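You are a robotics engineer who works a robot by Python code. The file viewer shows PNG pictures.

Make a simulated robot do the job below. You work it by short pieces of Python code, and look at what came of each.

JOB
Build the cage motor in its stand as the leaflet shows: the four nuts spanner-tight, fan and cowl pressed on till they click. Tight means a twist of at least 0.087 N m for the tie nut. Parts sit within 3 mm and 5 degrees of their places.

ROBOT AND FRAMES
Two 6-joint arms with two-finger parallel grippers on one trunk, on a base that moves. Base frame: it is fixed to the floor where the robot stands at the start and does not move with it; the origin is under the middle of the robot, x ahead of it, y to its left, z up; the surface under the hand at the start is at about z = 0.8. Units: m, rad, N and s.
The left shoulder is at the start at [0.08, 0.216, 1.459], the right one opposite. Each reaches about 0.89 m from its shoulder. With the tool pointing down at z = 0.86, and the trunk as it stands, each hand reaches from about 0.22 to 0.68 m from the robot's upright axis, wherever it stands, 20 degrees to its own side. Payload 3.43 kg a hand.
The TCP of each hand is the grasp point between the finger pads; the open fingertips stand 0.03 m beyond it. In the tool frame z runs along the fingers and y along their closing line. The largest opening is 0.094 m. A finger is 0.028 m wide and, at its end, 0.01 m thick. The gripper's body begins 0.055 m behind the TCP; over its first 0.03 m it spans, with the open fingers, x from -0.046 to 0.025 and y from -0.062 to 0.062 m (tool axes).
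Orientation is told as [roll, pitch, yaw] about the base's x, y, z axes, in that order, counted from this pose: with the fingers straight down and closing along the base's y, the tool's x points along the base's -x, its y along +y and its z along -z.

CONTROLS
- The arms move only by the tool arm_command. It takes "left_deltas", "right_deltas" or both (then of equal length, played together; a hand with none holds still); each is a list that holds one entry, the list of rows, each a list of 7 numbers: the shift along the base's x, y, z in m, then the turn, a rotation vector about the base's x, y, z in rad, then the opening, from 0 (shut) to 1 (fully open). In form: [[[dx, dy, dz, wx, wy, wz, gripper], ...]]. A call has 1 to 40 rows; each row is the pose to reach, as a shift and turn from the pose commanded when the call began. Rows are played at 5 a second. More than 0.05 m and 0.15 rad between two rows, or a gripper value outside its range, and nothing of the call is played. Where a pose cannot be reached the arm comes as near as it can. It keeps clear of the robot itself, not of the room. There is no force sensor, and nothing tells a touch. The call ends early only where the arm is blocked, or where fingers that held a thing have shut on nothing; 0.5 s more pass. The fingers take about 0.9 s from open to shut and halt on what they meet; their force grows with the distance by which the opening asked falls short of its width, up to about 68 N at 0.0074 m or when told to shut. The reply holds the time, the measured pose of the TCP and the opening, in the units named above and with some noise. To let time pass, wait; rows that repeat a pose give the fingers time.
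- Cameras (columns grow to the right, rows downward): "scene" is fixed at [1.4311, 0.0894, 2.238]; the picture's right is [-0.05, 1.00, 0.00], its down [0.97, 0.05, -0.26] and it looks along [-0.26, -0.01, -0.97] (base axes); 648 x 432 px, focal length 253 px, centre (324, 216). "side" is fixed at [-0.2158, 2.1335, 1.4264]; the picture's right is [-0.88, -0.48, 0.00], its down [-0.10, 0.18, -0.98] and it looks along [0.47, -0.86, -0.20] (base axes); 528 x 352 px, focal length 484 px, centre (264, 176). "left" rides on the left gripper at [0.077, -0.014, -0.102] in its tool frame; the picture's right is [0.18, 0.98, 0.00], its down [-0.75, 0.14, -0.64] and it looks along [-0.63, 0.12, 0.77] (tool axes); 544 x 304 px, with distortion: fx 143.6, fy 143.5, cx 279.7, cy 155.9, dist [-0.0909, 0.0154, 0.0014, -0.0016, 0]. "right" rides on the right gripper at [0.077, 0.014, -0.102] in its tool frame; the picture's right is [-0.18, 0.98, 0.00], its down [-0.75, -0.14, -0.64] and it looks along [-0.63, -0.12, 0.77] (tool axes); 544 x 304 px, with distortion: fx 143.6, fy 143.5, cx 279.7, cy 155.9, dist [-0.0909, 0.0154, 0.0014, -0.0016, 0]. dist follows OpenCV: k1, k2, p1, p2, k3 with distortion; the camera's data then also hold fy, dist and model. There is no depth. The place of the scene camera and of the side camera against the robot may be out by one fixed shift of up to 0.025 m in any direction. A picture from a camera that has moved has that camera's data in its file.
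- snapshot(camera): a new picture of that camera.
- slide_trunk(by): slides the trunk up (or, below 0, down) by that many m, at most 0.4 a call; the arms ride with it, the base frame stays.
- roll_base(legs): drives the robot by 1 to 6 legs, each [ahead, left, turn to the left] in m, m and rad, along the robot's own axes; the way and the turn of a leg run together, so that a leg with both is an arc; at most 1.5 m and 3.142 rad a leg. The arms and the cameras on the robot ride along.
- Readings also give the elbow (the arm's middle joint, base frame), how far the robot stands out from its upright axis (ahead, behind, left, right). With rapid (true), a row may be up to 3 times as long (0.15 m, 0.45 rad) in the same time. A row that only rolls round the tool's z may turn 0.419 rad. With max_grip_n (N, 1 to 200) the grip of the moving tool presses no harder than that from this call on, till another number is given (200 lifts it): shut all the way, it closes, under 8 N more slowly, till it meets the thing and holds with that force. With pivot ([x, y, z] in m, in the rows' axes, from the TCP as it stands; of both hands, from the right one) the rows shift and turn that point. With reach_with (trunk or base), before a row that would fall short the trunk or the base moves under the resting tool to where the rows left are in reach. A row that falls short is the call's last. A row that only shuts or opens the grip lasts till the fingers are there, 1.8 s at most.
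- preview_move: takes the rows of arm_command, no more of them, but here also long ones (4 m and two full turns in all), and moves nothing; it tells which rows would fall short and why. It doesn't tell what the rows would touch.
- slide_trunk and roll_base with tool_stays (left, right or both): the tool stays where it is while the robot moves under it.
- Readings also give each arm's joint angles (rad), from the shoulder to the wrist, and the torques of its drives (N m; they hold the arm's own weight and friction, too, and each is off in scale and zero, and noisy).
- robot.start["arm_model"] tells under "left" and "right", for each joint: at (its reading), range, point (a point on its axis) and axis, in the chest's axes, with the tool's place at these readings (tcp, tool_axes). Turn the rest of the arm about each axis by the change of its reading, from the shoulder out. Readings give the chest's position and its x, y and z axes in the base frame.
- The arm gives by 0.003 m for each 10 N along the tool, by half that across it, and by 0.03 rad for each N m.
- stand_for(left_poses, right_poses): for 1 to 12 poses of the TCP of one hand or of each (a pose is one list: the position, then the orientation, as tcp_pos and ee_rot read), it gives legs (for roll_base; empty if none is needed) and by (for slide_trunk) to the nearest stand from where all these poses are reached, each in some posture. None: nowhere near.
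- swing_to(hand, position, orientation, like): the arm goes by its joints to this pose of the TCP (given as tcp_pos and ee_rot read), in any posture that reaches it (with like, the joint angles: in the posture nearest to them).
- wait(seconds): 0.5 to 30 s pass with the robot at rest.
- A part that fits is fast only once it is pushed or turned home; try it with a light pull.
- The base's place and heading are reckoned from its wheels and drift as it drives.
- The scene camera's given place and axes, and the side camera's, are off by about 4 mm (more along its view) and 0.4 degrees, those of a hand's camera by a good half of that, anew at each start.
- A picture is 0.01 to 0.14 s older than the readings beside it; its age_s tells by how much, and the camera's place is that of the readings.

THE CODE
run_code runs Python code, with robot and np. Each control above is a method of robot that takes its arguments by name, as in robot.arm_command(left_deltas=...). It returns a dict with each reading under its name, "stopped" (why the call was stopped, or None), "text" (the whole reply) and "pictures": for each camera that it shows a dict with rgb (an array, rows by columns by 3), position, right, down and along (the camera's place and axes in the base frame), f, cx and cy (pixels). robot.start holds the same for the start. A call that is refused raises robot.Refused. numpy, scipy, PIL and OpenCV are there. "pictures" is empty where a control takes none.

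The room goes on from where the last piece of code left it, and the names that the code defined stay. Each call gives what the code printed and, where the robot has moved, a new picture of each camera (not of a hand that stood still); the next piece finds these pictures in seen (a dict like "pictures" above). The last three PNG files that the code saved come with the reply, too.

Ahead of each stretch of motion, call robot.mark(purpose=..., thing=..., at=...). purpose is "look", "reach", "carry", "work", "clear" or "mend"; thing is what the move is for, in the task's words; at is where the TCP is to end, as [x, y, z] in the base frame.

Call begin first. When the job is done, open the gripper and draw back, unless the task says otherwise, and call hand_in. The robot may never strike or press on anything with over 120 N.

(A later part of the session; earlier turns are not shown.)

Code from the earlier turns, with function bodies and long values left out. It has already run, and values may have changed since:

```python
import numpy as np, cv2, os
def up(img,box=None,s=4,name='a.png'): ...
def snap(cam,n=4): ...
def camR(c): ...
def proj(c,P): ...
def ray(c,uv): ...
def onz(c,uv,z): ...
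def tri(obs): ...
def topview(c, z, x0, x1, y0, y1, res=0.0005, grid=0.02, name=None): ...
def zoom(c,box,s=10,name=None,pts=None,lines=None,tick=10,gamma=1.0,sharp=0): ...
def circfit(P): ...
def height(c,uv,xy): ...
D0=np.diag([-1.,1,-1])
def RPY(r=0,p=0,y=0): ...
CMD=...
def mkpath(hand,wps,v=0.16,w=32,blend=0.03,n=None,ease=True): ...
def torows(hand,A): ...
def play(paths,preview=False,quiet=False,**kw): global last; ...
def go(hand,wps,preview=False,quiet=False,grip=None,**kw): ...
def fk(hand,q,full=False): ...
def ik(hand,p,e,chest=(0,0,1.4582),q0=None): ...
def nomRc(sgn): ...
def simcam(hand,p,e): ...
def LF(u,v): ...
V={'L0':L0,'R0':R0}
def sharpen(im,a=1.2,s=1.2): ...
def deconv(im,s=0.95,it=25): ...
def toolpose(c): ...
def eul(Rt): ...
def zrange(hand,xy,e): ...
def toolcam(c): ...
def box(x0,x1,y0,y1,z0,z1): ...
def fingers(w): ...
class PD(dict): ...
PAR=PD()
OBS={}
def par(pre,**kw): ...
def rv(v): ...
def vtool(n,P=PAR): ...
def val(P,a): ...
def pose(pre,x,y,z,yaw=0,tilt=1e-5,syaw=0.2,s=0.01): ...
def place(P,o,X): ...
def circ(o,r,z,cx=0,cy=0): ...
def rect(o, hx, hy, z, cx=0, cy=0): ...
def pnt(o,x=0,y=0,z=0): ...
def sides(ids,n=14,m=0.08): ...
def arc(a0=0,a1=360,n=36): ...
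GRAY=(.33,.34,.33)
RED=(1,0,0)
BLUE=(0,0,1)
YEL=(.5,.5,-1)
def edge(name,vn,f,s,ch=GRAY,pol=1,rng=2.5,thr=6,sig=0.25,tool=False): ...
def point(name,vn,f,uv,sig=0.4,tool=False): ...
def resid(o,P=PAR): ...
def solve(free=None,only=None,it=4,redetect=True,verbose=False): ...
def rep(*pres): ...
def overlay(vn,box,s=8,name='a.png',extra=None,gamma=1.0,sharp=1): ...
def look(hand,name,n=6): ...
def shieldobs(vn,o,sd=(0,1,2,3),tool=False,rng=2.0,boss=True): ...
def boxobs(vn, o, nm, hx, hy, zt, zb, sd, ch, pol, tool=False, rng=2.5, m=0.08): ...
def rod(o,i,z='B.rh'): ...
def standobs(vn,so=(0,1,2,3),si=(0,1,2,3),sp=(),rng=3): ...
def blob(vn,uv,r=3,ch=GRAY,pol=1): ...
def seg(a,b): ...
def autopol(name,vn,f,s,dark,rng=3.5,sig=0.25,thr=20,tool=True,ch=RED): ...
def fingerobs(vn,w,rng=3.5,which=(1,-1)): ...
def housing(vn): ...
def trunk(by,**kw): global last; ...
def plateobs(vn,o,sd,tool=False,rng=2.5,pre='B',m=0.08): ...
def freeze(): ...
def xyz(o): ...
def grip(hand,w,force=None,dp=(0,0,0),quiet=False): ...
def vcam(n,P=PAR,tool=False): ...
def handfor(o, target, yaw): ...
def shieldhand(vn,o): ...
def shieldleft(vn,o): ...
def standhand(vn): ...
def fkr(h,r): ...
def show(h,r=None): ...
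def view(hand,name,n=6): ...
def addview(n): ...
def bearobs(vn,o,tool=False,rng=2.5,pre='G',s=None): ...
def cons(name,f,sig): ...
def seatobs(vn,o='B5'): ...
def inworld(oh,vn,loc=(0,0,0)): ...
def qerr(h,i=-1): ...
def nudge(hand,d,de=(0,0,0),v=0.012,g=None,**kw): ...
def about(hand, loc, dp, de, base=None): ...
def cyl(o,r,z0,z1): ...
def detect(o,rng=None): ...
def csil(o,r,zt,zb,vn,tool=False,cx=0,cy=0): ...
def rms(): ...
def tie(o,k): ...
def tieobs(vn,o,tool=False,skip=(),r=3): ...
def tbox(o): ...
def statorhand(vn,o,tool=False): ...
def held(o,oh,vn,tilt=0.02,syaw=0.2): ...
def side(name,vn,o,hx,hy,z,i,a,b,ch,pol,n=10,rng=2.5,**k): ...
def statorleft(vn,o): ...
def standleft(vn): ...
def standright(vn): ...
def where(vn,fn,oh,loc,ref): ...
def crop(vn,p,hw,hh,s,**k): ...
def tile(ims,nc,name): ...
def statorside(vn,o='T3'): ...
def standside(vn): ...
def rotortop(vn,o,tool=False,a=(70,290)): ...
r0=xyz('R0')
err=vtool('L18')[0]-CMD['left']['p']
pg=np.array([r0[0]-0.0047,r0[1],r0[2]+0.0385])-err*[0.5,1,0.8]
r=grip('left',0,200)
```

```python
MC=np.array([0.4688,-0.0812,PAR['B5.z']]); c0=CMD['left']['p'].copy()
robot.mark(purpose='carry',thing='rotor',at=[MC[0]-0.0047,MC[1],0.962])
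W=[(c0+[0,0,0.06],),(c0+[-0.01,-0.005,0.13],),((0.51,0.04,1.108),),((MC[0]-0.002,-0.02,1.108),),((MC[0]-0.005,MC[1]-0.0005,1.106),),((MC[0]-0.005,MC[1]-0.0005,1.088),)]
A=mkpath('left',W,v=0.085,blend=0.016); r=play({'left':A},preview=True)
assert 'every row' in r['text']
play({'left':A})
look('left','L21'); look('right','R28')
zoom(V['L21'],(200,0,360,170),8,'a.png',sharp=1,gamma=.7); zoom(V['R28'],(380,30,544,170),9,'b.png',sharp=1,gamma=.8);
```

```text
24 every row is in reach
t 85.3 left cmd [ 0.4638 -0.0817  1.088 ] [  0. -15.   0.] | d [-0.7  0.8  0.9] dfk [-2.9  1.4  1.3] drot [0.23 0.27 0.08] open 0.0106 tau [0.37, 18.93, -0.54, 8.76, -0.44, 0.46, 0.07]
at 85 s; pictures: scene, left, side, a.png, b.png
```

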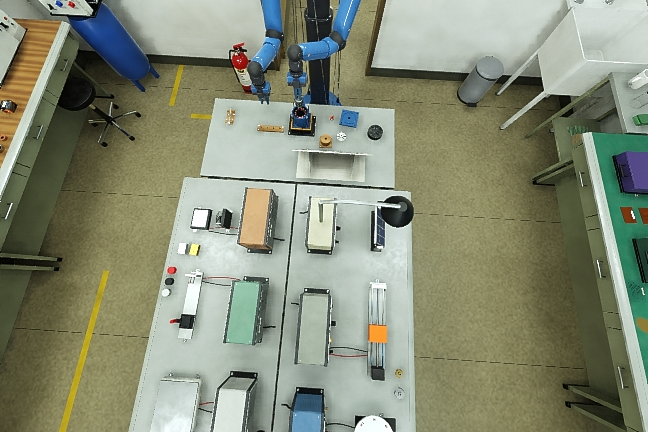

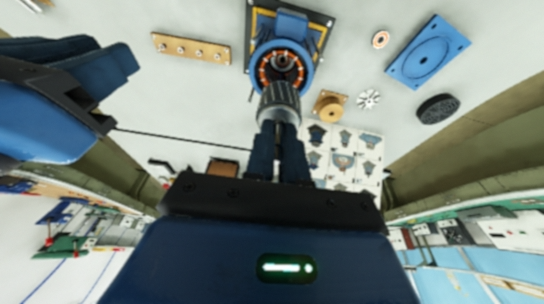

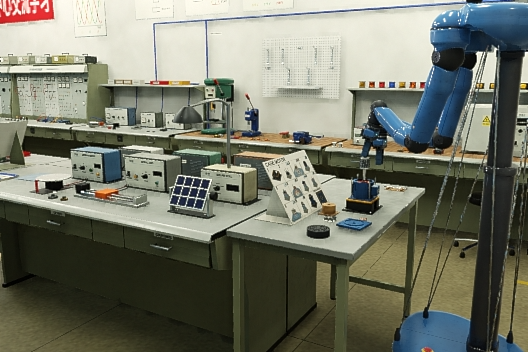

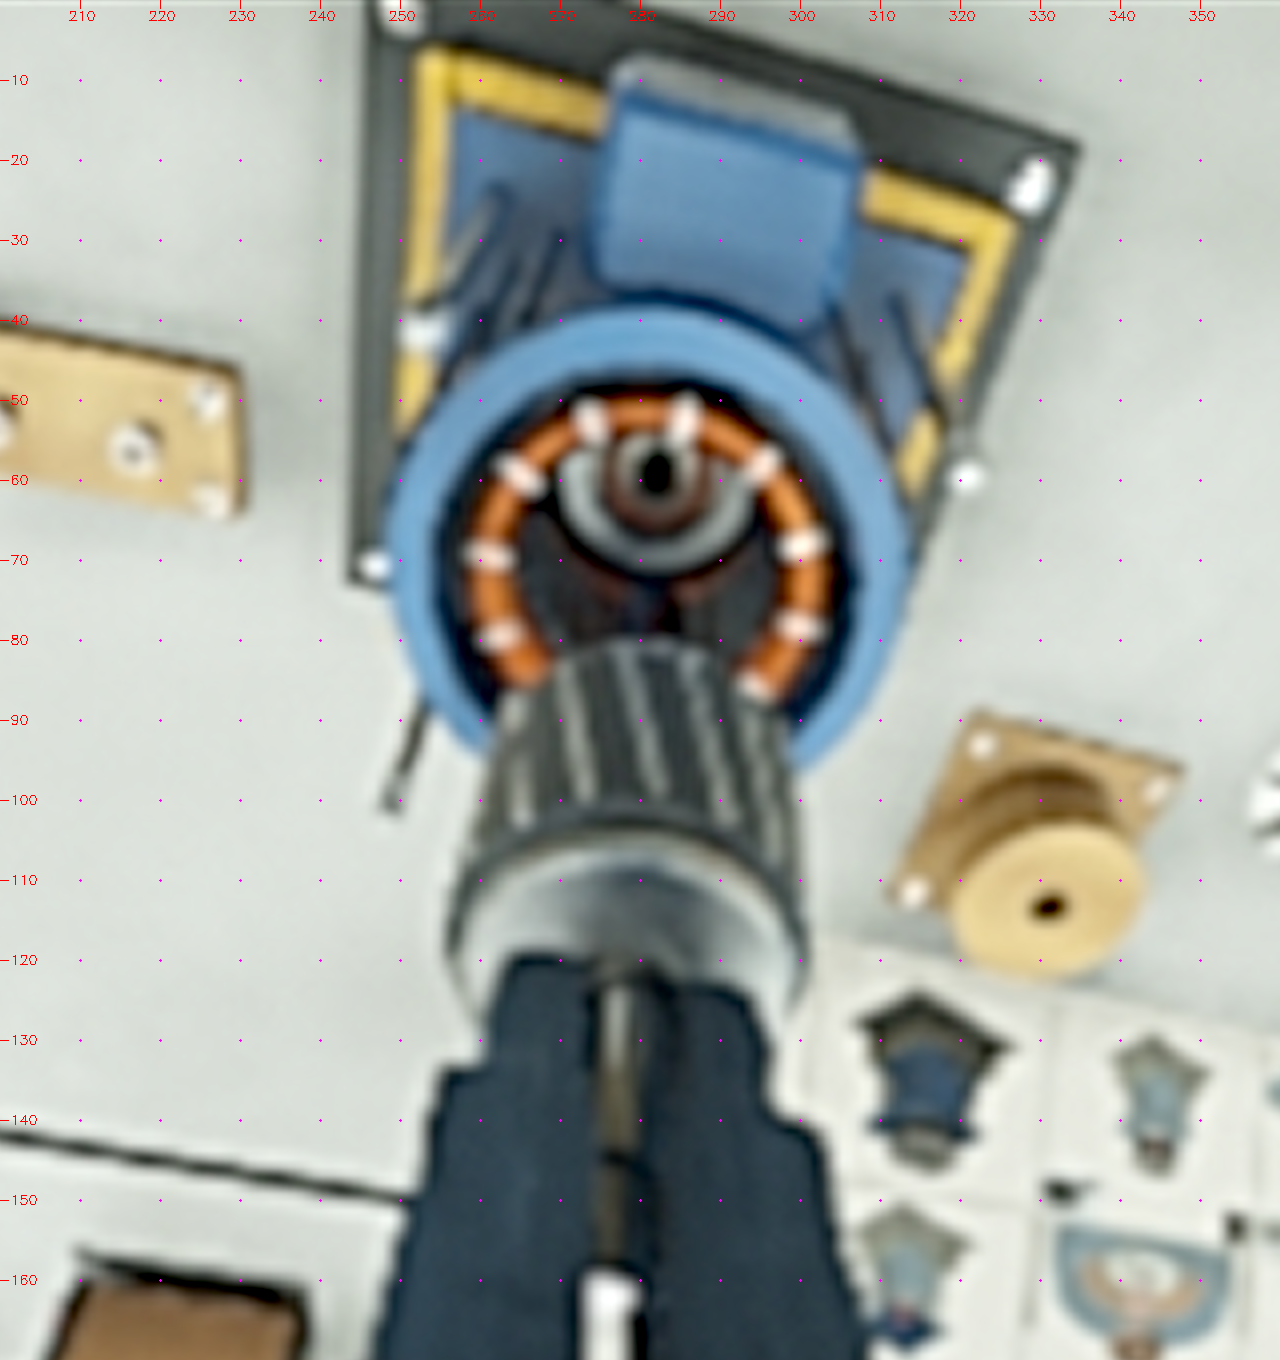

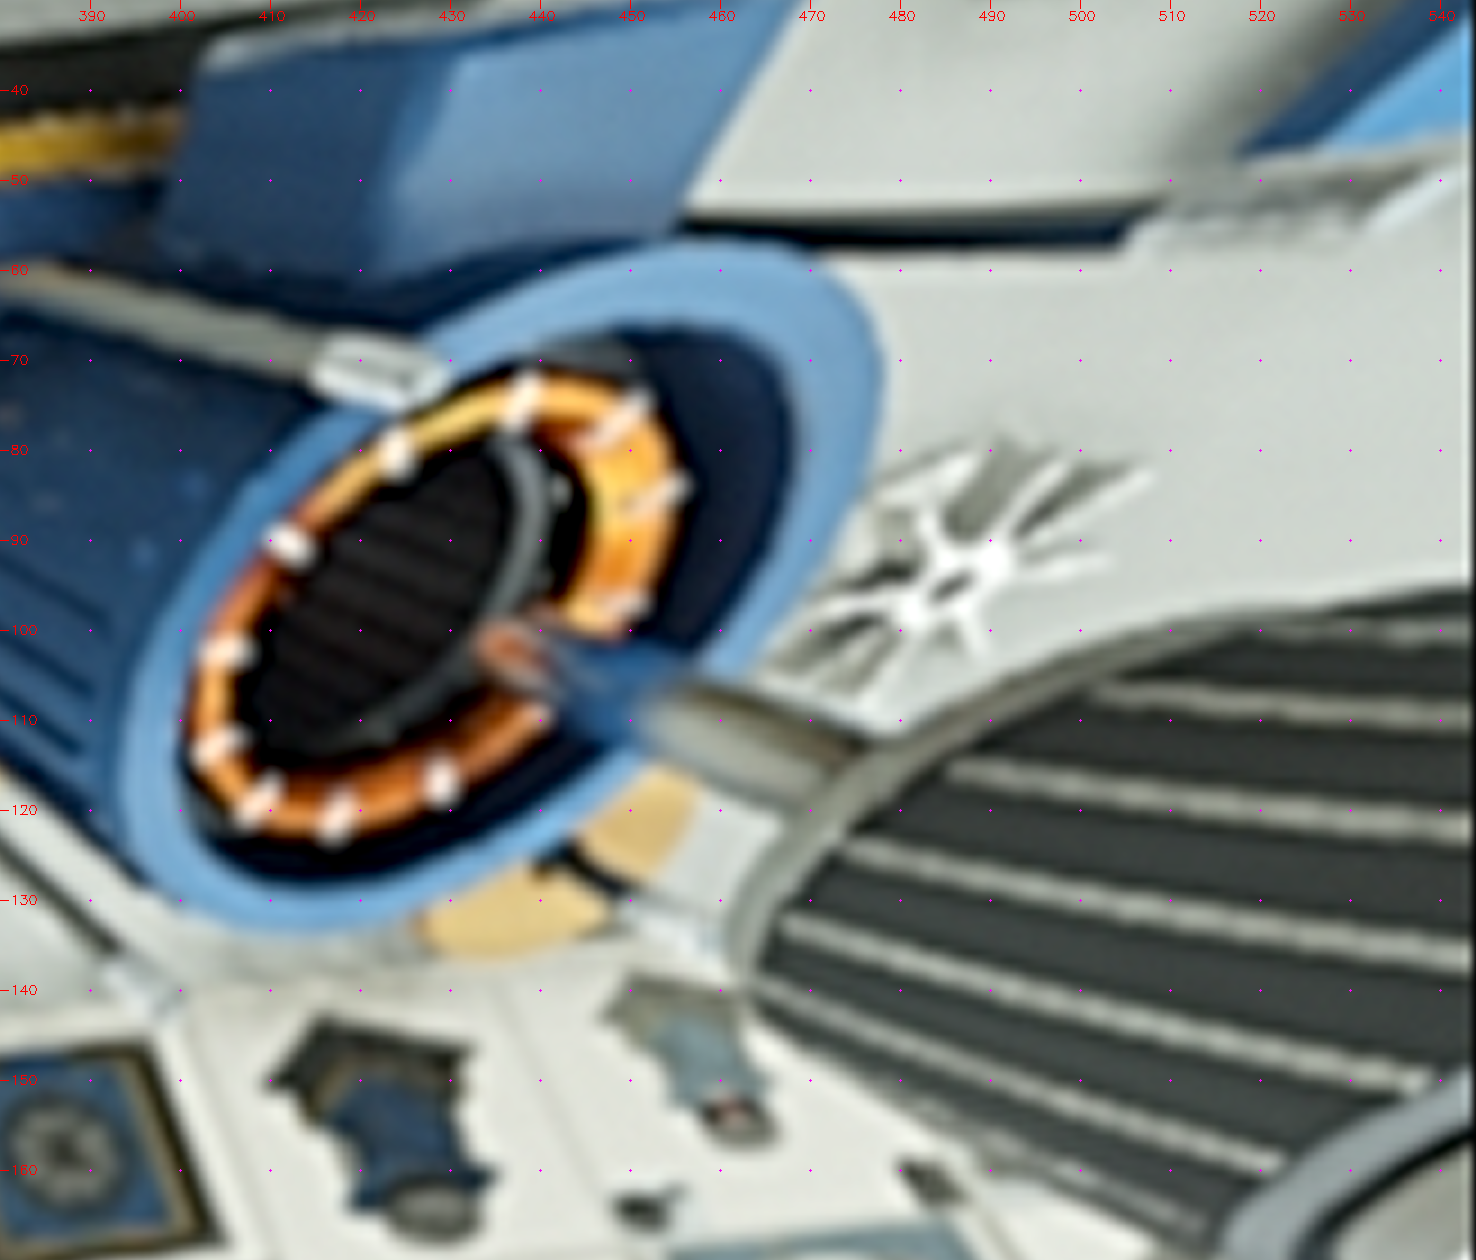

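```python
par('R',r=(0.024,0.001),rs=(0.006,0.0003),zb=(-0.046,0.003),z1=(-0.003,0.002),z2=(-0.043,0.003),zl=(-0.106,0.004))
def cylside(name,vn,o,r,z0,z1,sg,dark=True,ch=GRAY,n=12,tool=False,rng=3,cx=0,cy=0,thr=8):
    cp=rv([0,0,-PAR[o+'.c']])@(vcam(vn,tool=tool)['position']-xyz(o))-[val(PAR,cx),val(PAR,cy),0]; a=np.arctan2(cp[1],cp[0])+sg*np.arccos(val(PAR,r)/np.hypot(cp[0],cp[1]))
    f=lambda P,s:place(P,o,np.stack([np.full_like(s,val(P,cx)+val(P,r)*np.cos(a)),np.full_like(s,val(P,cy)+val(P,r)*np.sin(a)),z0+(z1-z0)*s],-1))
    ax=place(PAR,o,np.array([[val(PAR,cx),val(PAR,cy),(z0+z1)/2]]))[0]; m=f(PAR,np.array([.5]))[0]
    return autopol(name,vn,f,np.linspace(0,1,n),ax if dark else 2*m-ax,rng,0.25,thr,tool,ch)
def rotorhand(vn,o,bottom=True):
    for sg in (1,-1): cylside(o+'cs%d'%sg,vn,o,'R.r',-0.018,-0.005,sg,n=8)
    edge(o+'rd',vn,circ(o,'R.rd',0),arc(130,230,12),RED,1,3,thr=20,sig=0.6)
    if bottom: edge(o+'rb',vn,circ(o,'R.r','R.z2'),arc(150,235,16),RED,-1 if bottom is True else 1,2.5,sig=0.4)
def statortop(vn,o='T3',a=(50,310),skip=(0,1,11,10)):
    edge(o+'ri',vn,circ(o,'T.ri',0),arc(*a,36),BLUE,-1,3); edge(o+'ro',vn,circ(o,'T.ro',0),arc(125,245,18),(0,1,0),1,3); tieobs(vn,o,skip=skip,r=4)
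def standtop(vn):
    side('S0ro1',vn,'S0','S.ho','S.ho',0,1,.7,.96,YEL,1); side('S0ro3',vn,'S0','S.ho','S.ho',0,3,.04,.3,YEL,1); side('S0bp3',vn,'S0','S.px','S.py','S.pz',3,.1,.8,GRAY,-1); side('S0bp1',vn,'S0','S.px','S.py','S.pz',1,.65,.97,GRAY,-1)
    side('S0bp2',vn,'S0','S.px','S.py',lambda P:P['S.pz']-P['S.pt'],2,.03,.4,GRAY,-1); side('S0ri2a',vn,'S0','S.hi','S.hi',0,2,.04,.2,RED,-1,n=6); side('S0ri2b',vn,'S0','S.hi','S.hi',0,2,.8,.96,RED,-1,n=6)
d=vtool('L21')[0]-vtool('L20')[0]
pose('R1',*(xyz('R0')+d),syaw=1e-5,tilt=0.01)
rotorhand('L19','R0'); rotorhand('L18','R0'); rotorhand('L21','R1',bottom=False)
for vn in ('R23','R26'):
    for sg in (1,-1): cylside('R0cs%d'%sg,vn,'R0','R.r',-0.036,-0.008,sg)
statortop('L21'); standtop('L21'); bearobs('L21','G2',pre='GG'); standside('R28'); tieobs('R28','T3',r=4,skip=(1,2)); edge('T3ri','R28',circ('T3','T.ri',0),np.r_[arc(-130,15,16),arc(70,195,16)],BLUE,-1,3)
for i in (1,2): point('B5tip%d'%i,'L21',rod('B5',i),blob('L21',proj(vcam('L21'),rod('B5',i)(PAR,None))[0],3,BLUE),0.6)
for sg in (1,-1): cylside('R1cs%d'%sg,'R28','R1','R.r',-0.041,-0.012 if sg==1 else -0.034,sg,rng=5)
edge('R1rb','R28',circ('R1','R.r','R.z2'),arc(190,310,24),GRAY,-1,5)
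point('R1tip','R28',pnt('R1',0,0,'R.zl'),(436.8,103.2),1.0)
pose('G5',MC[0],MC[1],0.8665,syaw=1e-5); bearobs('R19','G5'); bearobs('L14','G5'); standobs('L14',(0,1,2,3),(1,2),(1,2)); point('G5c','L21',pnt('G5'),blob('L21',(282,59),3.5,GRAY,-1),0.3)
solve(verbose=['L21','R28','L19'],it=5); rep('R','R0','R1','G5','T3','B5','vL21','armL'); freeze()
tip=place(PAR,'R1',np.array([[0,0,PAR['R.zl']]]))[0]; print((tip-xyz('G5'))*1000)
ex=cyl('R1','R.r','R.z1','R.z2')+cyl('R1','R.rs','R.zl',-0.07)+cyl('R1','R.rs',-0.09,-0.08)
overlay('L21',(230,0,340,140),9,'a.png',extra=ex,gamma=.6); overlay('R28',(400,70,544,170),10,'b.png',extra=ex,gamma=.8);
```

```text
L19:R0cs1 n8 0.15; L19:R0cs-1 n8 0.37; L19:R0rd n12 0.56; L19:R0rb n15 0.56; L21:R1cs1 n8 0.10; L21:R1cs-1 n8 0.13; L21:R1rd n11 0.70; L21:T3ri n34 0.17; L21:T3ro n18 0.19; L21:T3tie2 n2 0.61; L21:T3tie3 n2 0.08; L21:T3tie4 n2 0.20; L21:T3tie5 n2 0.21; L21:T3tie6 n2 0.32; L21:T3tie7 n2 0.13; L21:T3tie8 n2 0.05; L21:T3tie9 n2 0.27; L21:S0ro1 n8 0.15; L21:S0ro3 n10 0.09; L21:S0bp3 n9 0.12; L21:S0bp1 n10 0.09; L21:S0bp2 n10 0.06; L21:S0ri2a n6 0.08; L21:S0ri2b n6 0.13; L21:G2oo n20 0.41; L21:G2oi n20 0.71; L21:G2ri n20 0.20; R28:S0ro3 n14 0.16; R28:S0ri3 n14 0.14; R28:S0bp3 n14 0.17; R28:S0bp2 n10 0.12; R28:S0ro2 n7 0.38; R28:S0ri2 n7 0.14; R28:T3tie0 n2 0.09; R28:T3tie3 n2 0.49; R28:T3tie4 n2 0.10; R28:T3tie5 n2 0.17; R28:T3tie6 n2 0.16; R28:T3tie7 n2 0.01; R28:T3tie8 n2 0.93; R28:T3tie10 n2 0.11; R28:T3tie11 n2 0.17; R28:T3ri n29 0.27; L21:B5tip1 n2 0.29; L21:B5tip2 n2 0.26; R28:R1cs1 n11 0.34; R28:R1cs-1 n0 0.00; R28:R1rb n20 0.59; R28:R1tip n2 0.96; L21:G5c n2 0.45
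R r=24.79(0.05) zs=30.69(0.64) zt=46.25(0.40) zb=-46.00(0.00) zc=4.00(0.00) rd=20.94(0.11) rs=6.00(0.00) z1=-3.00(0.00) z2=-41.08(0.37) zl=-103.34(1.50)
R0 x=581.97(0.29) y=77.01(0.23) z=910.79(0.40)
R1 x=466.81(0.28) y=-80.66(0.23) z=1049.05(0.54) a=0.08(0.39) b=0.07(0.33)
G5 x=468.62(0.21) y=-81.06(0.16) z=868.46(0.41)
T3 x=468.93(0.20) y=-81.77(0.15) z=939.08(0.38) c=-1.35(0.22)
B5 x=468.92(0.19) y=-80.95(0.12) z=859.31(0.39) c=-1.23(0.05)
vL21 x=0.33(0.24) y=-0.10(0.24) z=-0.07(0.26) a=-0.11(0.04) b=-0.05(0.05) c=0.02(0.04)
armL x=0.83(0.25) y=-0.18(0.24) z=0.04(0.23)
[-1.9413  0.5418 77.2513]
at 85 s; pictures: a.png, b.png
```

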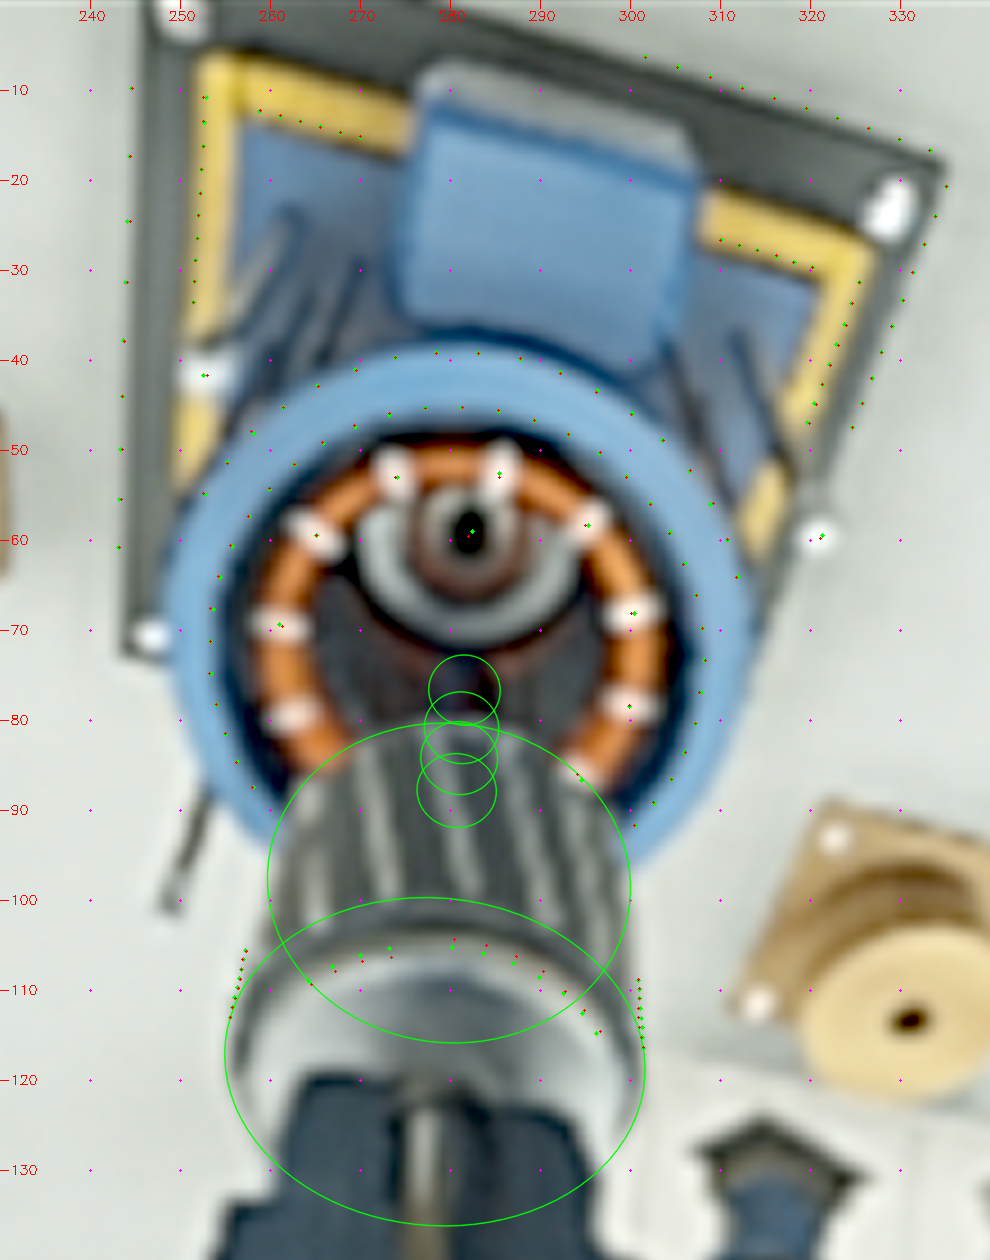

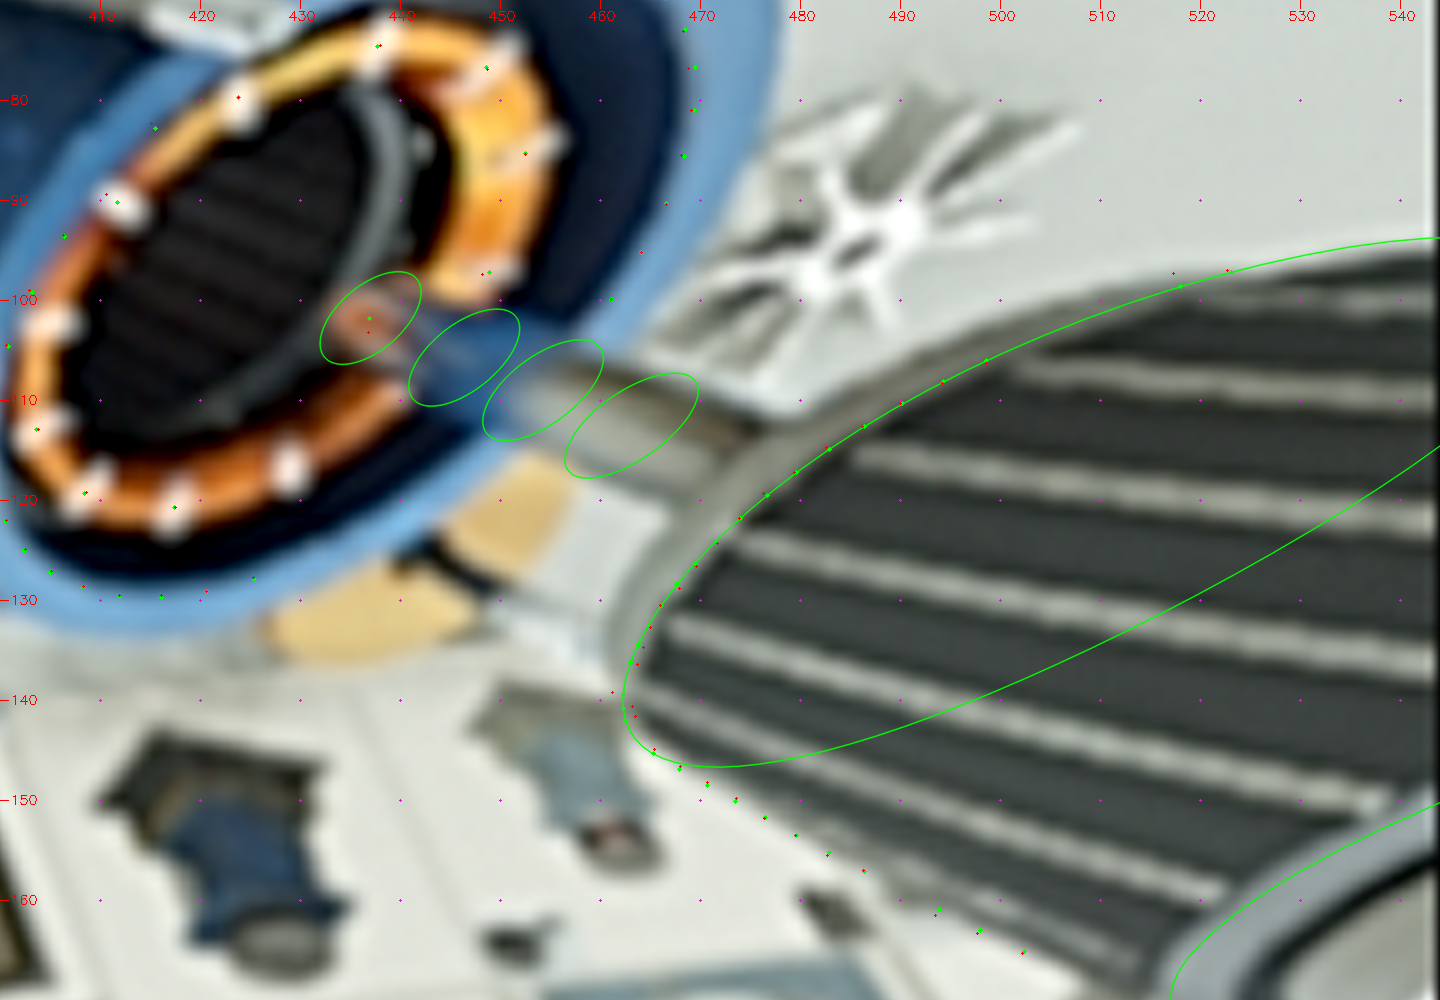

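```python
c0=CMD['left']['p'].copy()
go('left',[(c0+[0.0016,-0.0005,-0.03],),(c0+[0.0016,-0.0005,-0.0715],)],v=0.045,blend=0.01)
look('left','L22'); look('right','R29')
zoom(V['L22'],(200,0,360,170),8,'a.png',sharp=1,gamma=.7); zoom(V['R29'],(380,30,544,170),9,'b.png',sharp=1,gamma=.8);
```

```text
t 88.5 left cmd [ 0.4654 -0.0822  1.0165] [  0. -15.   0.] | d [-0.8 -0.3  0.4] dfk [-1.5  0.4  2.4] drot [0.18 0.16 0.13] open 0.0106 tau [0.23, 18.16, -0.58, 9.05, -0.38, 0.46, 0.09]
at 88 s; pictures: scene, left, side, a.png, b.png
```

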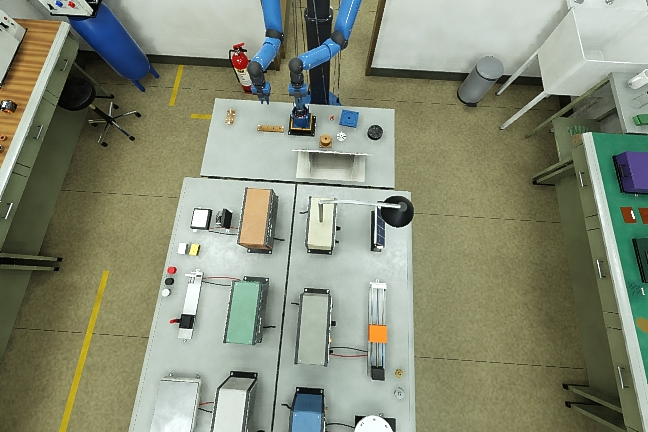

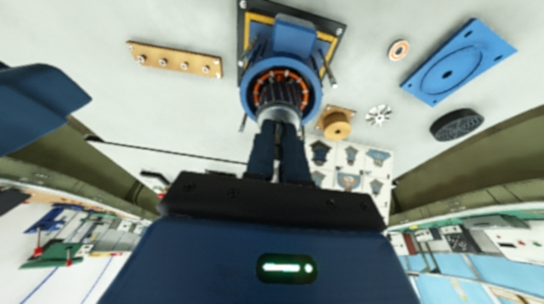

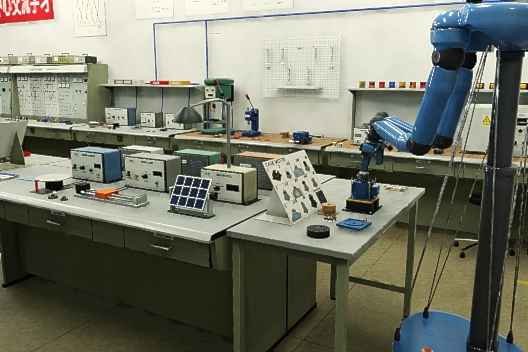

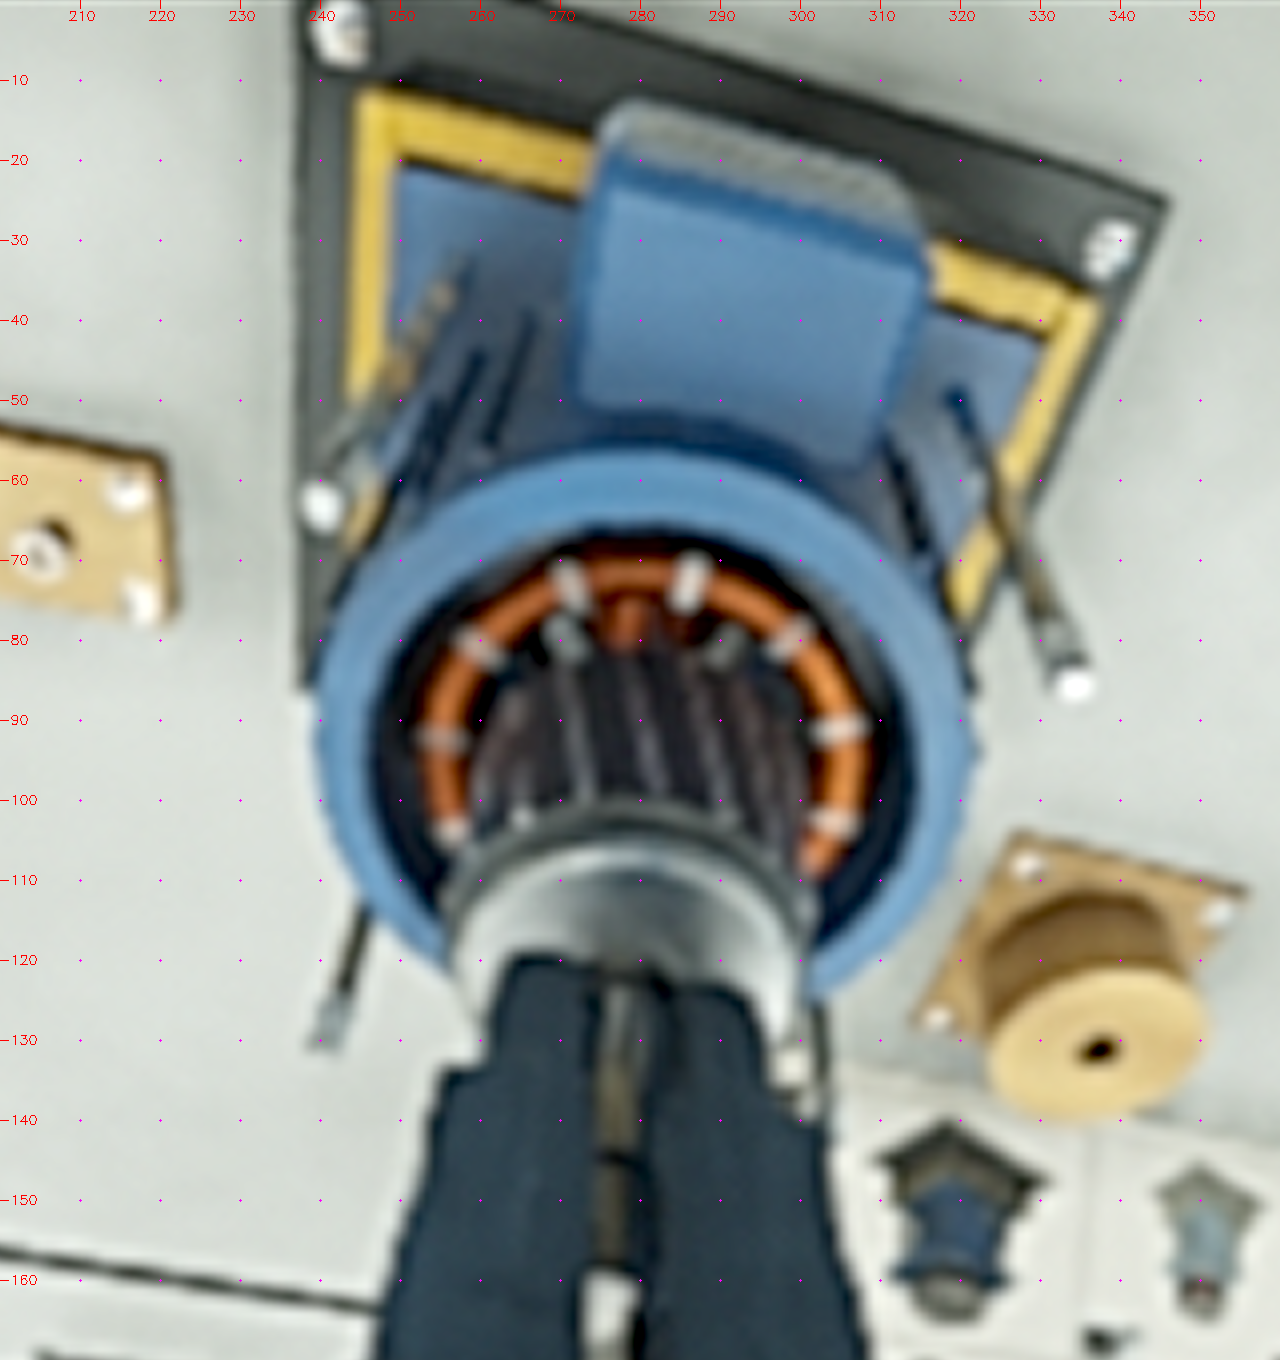

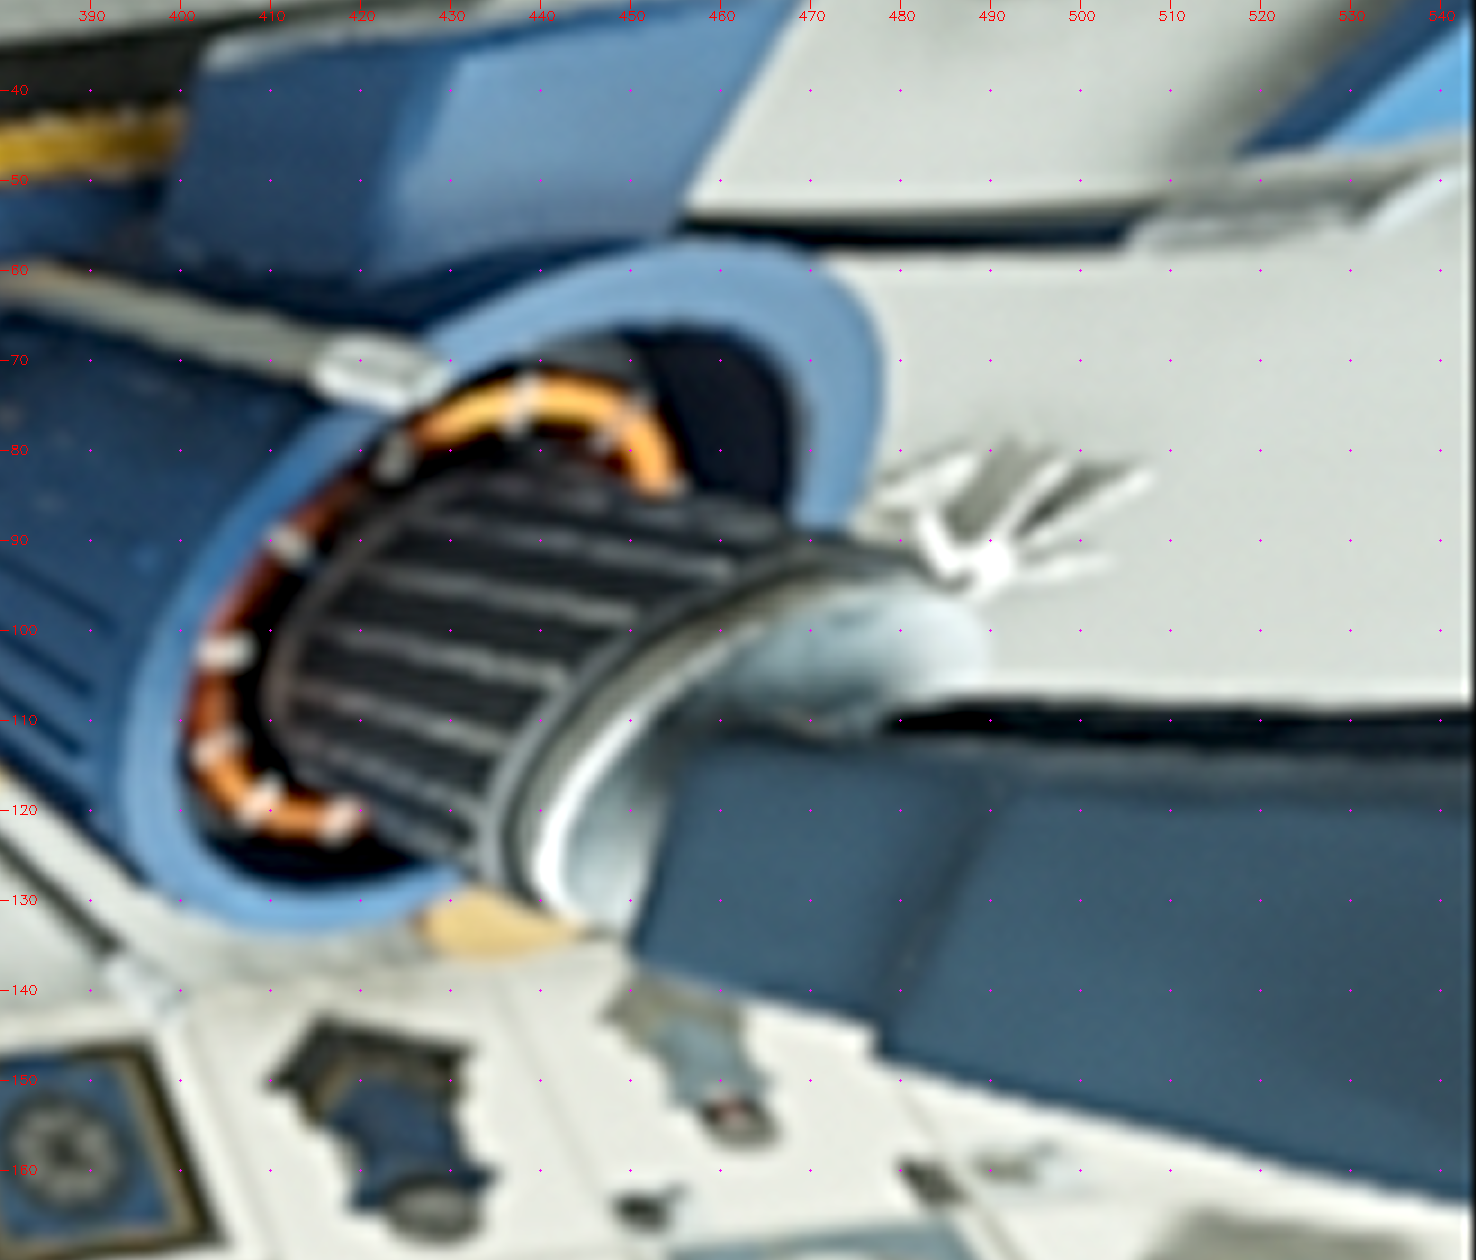

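```python
def tohand(oh,o,vn):
    p,Rt=vtool(vn); Rh=Rt@D0; Ro=Rh.T@rv([PAR[o+'.a'],PAR[o+'.b'],0])@rv([0,0,PAR[o+'.c']])
    z=Ro[:,2]; ax=np.cross([0,0,1],z); ax=ax/(np.linalg.norm(ax)+1e-12)*np.arccos(z[2]); Rz=rv(ax).T@Ro
    pose(oh,*(Rh.T@(xyz(o)-p)),np.degrees(np.arctan2(Rz[1,0],Rz[0,0]))); par(oh,a=(ax[0],0.01),b=(ax[1],0.01))
def motortop(vn):
    statortop(vn,a=(70,290),skip=(0,1,2,10,11)); standtop(vn); bearobs(vn,'G2',pre='GG')
    for i in (1,2): point('B5tip%d'%i,vn,rod('B5',i),blob(vn,proj(vcam(vn),rod('B5',i)(PAR,None))[0],4,BLUE),0.5)
motortop('L22'); solve(); freeze(); tohand('RH','R1','L21'); rep('RH','vL22','G5')
TIP=(0,0,-0.104)
d=inworld('RH','L22',TIP)-xyz('G5'); print(d*1000,(inworld('RH','L22')-xyz('T3'))*1000)
c0=CMD['left']['p'].copy()
if np.hypot(d[0],d[1])<0.0012:
    go('left',[(c0+[-d[0],-d[1],-0.003],),(c0+[-d[0],-d[1],-d[2]-0.004],)],v=0.012,blend=0.002)
    look('left','L23'); d=where('L23',motortop,'RH',TIP,xyz('G5'))
```

```text
RH x=-6.56(0.00) y=-0.02(0.00) z=-39.72(0.00) c=-0.13(0.00) a=-0.03(0.00) b=14.77(0.00)
vL22 x=-0.05(0.20) y=-0.08(0.20) z=-0.25(0.22) a=-0.03(0.04) b=0.06(0.05) c=0.01(0.04)
G5 x=468.62(0.21) y=-81.06(0.16) z=868.47(0.41)
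[ 0.2075 -0.9066  5.5134] [ 0.0309 -0.4242 38.8062]
t 90.0 left cmd [ 0.4652 -0.0813  1.007 ] [  0. -15.   0.] | d [ 0.5 -0.9  1.5] dfk [-1.8  1.1  2.4] drot [0.24 0.25 0.15] open 0.0106 tau [0.0, 18.93, -0.72, 8.37, -0.47, 0.32, 0.13]
L23 offset mm [ 0.1  -0.16 -3.5 ] tool [  0.17 -14.65   0.08]
at 90 s; pictures: scene, left, side
```

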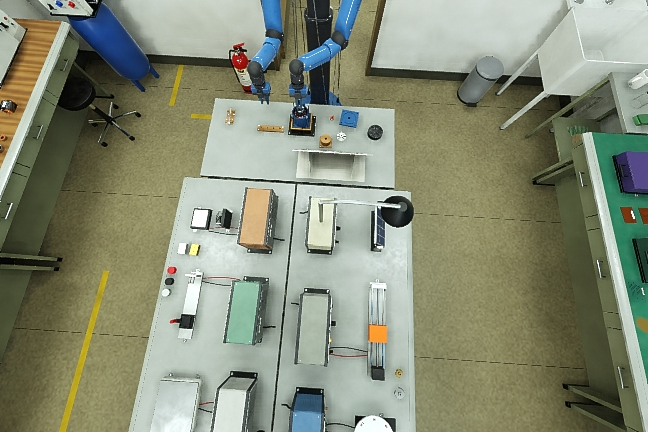

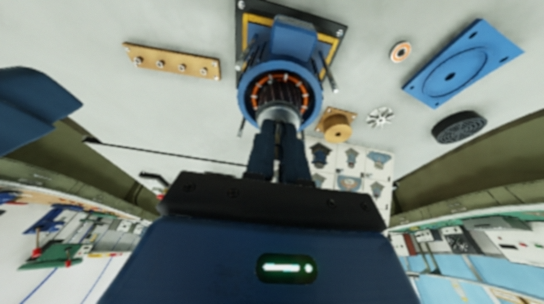

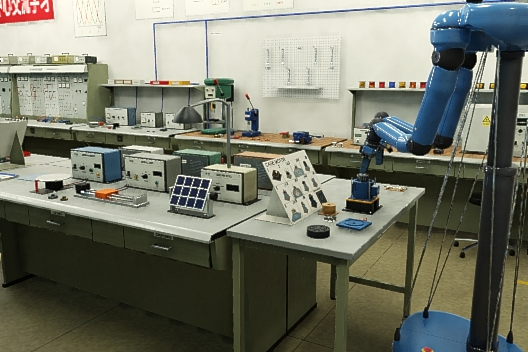

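```python
def lag(h): return (fkr(h,last)[0]-CMD[h]['p'])*1000
for dz in (0.010,0.013,0.013,0.011):
    nudge('left',[0,0,-dz],v=0.025)
    if lag('left')[2]>4.8: break
look('left','L24'); d=where('L24',motortop,'RH',TIP,xyz('G5')); print(inworld('RH','L24'))
zoom(V['L24'],(200,20,370,180),7,'a.png',sharp=1,gamma=.7);
```

```text
t 91.2 left cmd [ 0.4652 -0.0813  0.997 ] [  0. -15.   0.] | d [-0.9 -0.6  2.6] dfk [-2.  -0.3  2.3] drot [0.23 0.03 0.14] open 0.0106 tau [0.62, 18.62, -0.34, 8.75, -0.12, 0.09, 0.06]
t 92.7 left cmd [ 0.4652 -0.0813  0.984 ] [  0. -15.   0.] | d [-0.9 -0.   1.9] dfk [-2.1  1.4  1.1] drot [0.23 0.19 0.1 ] open 0.0106 tau [0.42, 17.78, -0.47, 9.25, -0.41, 0.31, -0.01]
t 94.0 left cmd [ 0.4652 -0.0813  0.971 ] [  0. -15.   0.] | d [ 0.5 -0.7 -0.8] dfk [-1.4  0.7  0.2] drot [0.24 0.26 0.19] open 0.0106 tau [0.49, 18.77, -0.69, 9.31, -0.41, 0.37, 0.03]
t 95.3 left cmd [ 0.4652 -0.0813  0.96  ] [  0. -15.   0.] | d [-0.1 -0.9  1.2] dfk [-1.3  0.8  2.2] drot [0.26 0.2  0.19] open 0.0106 tau [-0.36, 18.09, -0.43, 9.26, -0.46, 0.41, 0.08]
L24 offset mm [ -0.07  -0.36 -51.02] tool [  0.17 -14.69   0.09]
[ 0.4687 -0.0817  0.9214]
at 95 s; pictures: scene, left, side, a.png
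```

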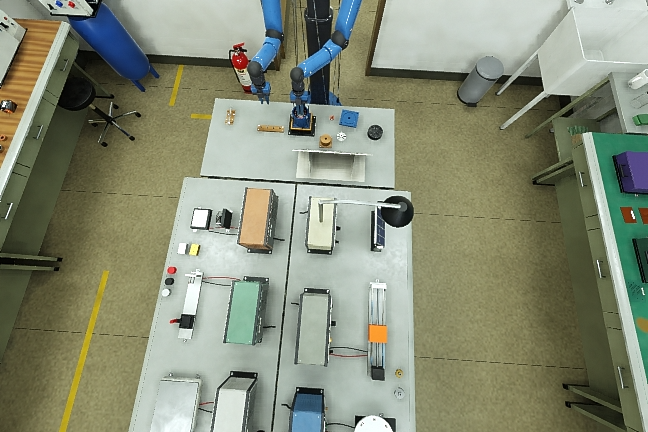

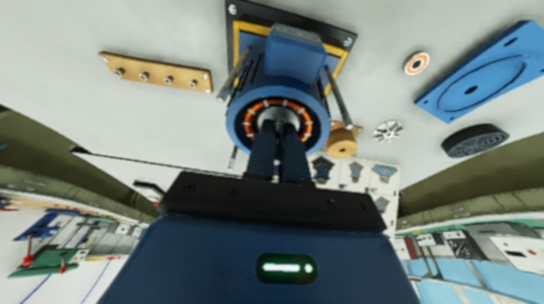

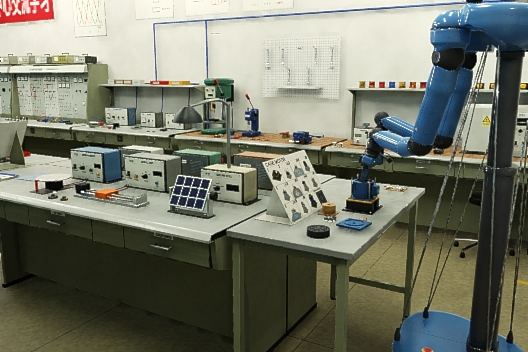

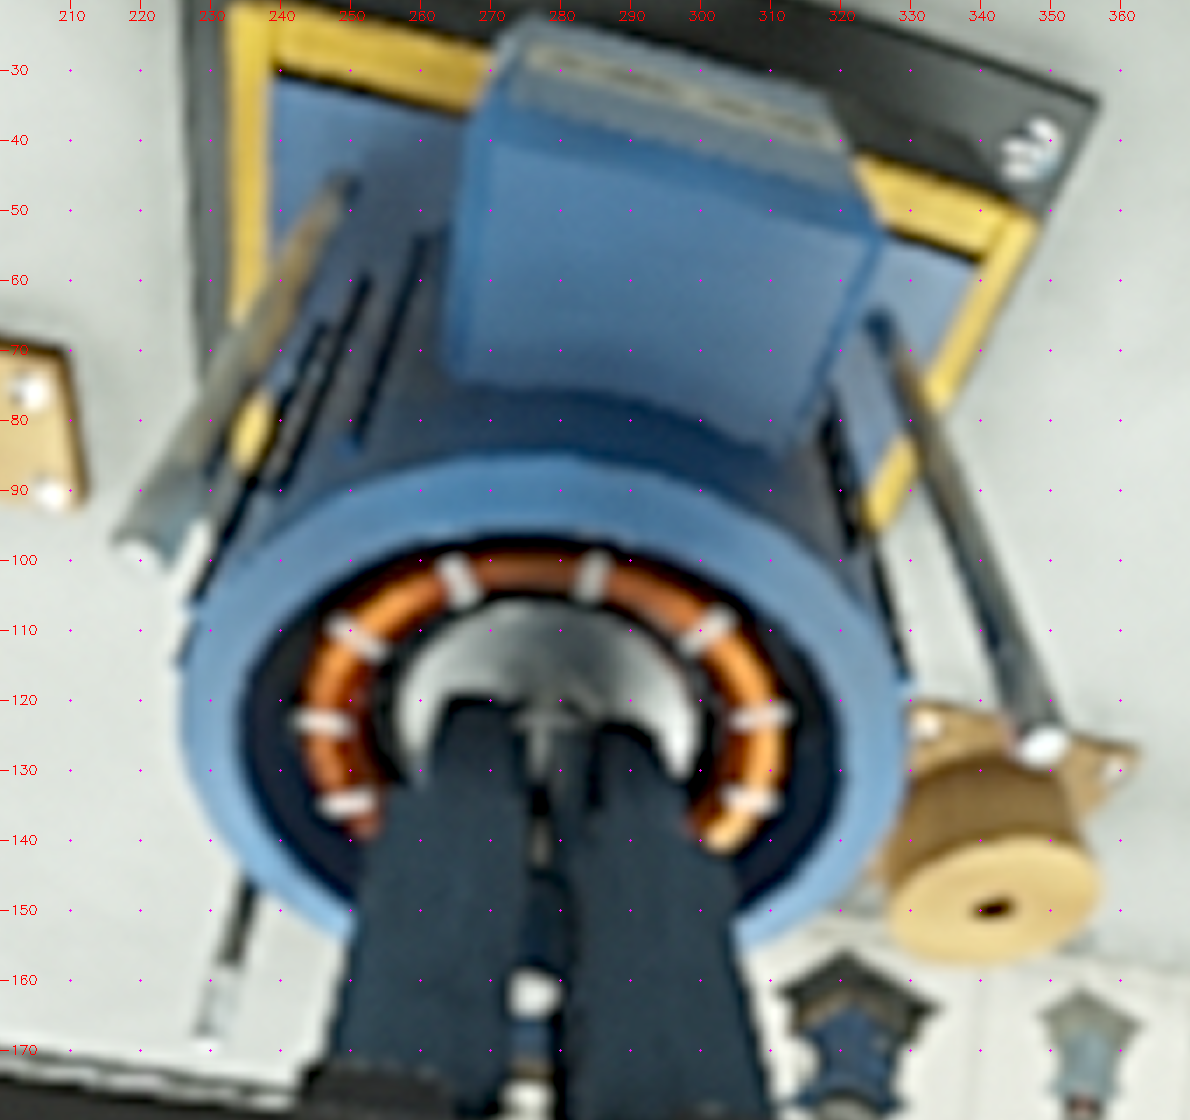

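```python
OBS.pop('L24:B5tip2')
nudge('left',[0,0,-0.0035],v=0.012)
look('left','L25'); motortop('L25'); OBS.pop('L25:B5tip2'); solve(); freeze(); print(inworld('RH','L24'),inworld('RH','L25'))
```

```text
t 96.0 left cmd [ 0.4652 -0.0813  0.9565] [  0. -15.   0.] | d [-0.3 -0.9  4.6] dfk [-1.6  1.5  5.9] drot [0.3  0.1  0.18] open 0.0106 tau [-0.8, 15.53, -0.07, 6.25, 0.02, 0.26, 0.15]
[ 0.4687 -0.0816  0.9215] [ 0.4684 -0.0817  0.9215]
at 96 s; pictures: scene, side
```

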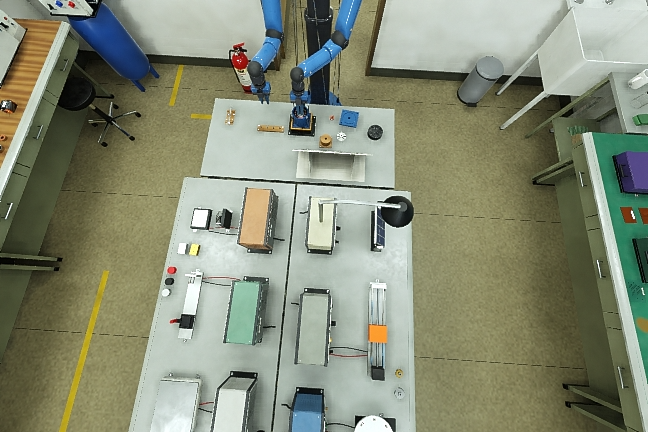

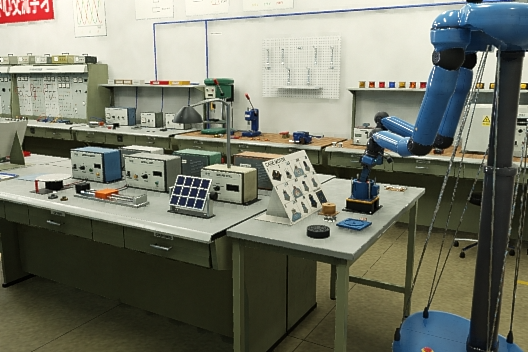

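```python
robot.mark(purpose='clear',thing='rotor',at=[0.462,-0.081,1.02])
grip('left',0.019,dp=(0,0,0.003))
g=xyz('G2'); print(g); c0=CMD['left']['p'].copy()
robot.mark(purpose='reach',thing='upper bearing',at=[g[0],g[1],0.835])
W=[(c0+[-0.002,0,0.06],),((0.455,-0.02,1.025),(0,-8,0),0.03),((0.415,0.085,0.95),(0,0,0),0.048),((g[0],g[1],0.89),),((g[0],g[1],0.853),)]
A=mkpath('left',W,v=0.14,blend=0.02); print(A[:9,:3].round(3).tolist()); play({'left':A})
look('left','L26'); look('right','R30')
bearobs('L26','G2',pre='GG',rng=3); solve(verbose=['L26']); rep('G2','vL26'); freeze(); print(vtool('L26')[0])
overlay('L26',(220,0,544,180),5,'a.png'); zoom(V['R30'],(380,30,544,170),8,'b.png',sharp=1,gamma=.8);
```

```text
t 97.7 left cmd [ 0.4652 -0.0813  0.9595] [  0. -15.   0.] | d [ 0.2 -1.4  1.4] dfk [-1.1  1.   2.6] drot [-0.22  0.06  0.12] open 0.0187 tau [0.24, 14.57, -0.37, 6.16, -0.11, 0.07, 0.06]
[0.4039 0.1092 0.809 ]
[[0.465, -0.081, 0.965], [0.465, -0.081, 0.98], [0.464, -0.081, 1.005], [0.461, -0.068, 1.02], [0.458, -0.042, 1.023], [0.453, -0.017, 1.021], [0.446, 0.004, 1.008], [0.438, 0.025, 0.993], [0.43, 0.046, 0.978]]
t 101.3 left cmd [0.4039 0.1092 0.853 ] [0. 0. 0.] | d [-2.1 -1.7  0.4] dfk [-2.1  2.2  1.7] drot [ 0.07 -0.15 -0.08] open 0.0479 tau [0.74, 10.1, -1.08, 5.74, 0.2, -0.11, 0.01]
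L26:G2oo n20 0.51; L26:G2oi n20 0.33; L26:G2ri n20 0.38
G2 x=403.90(0.22) y=109.27(0.22) z=808.93(0.40)
vL26 x=-0.10(0.26) y=-0.72(0.17) z=-0.18(0.40) a=-0.01(0.07) b=0.00(0.07) c=-0.00(0.07)
[0.4028 0.109  0.8538]
at 101 s; pictures: scene, left, side, a.png, b.png
```

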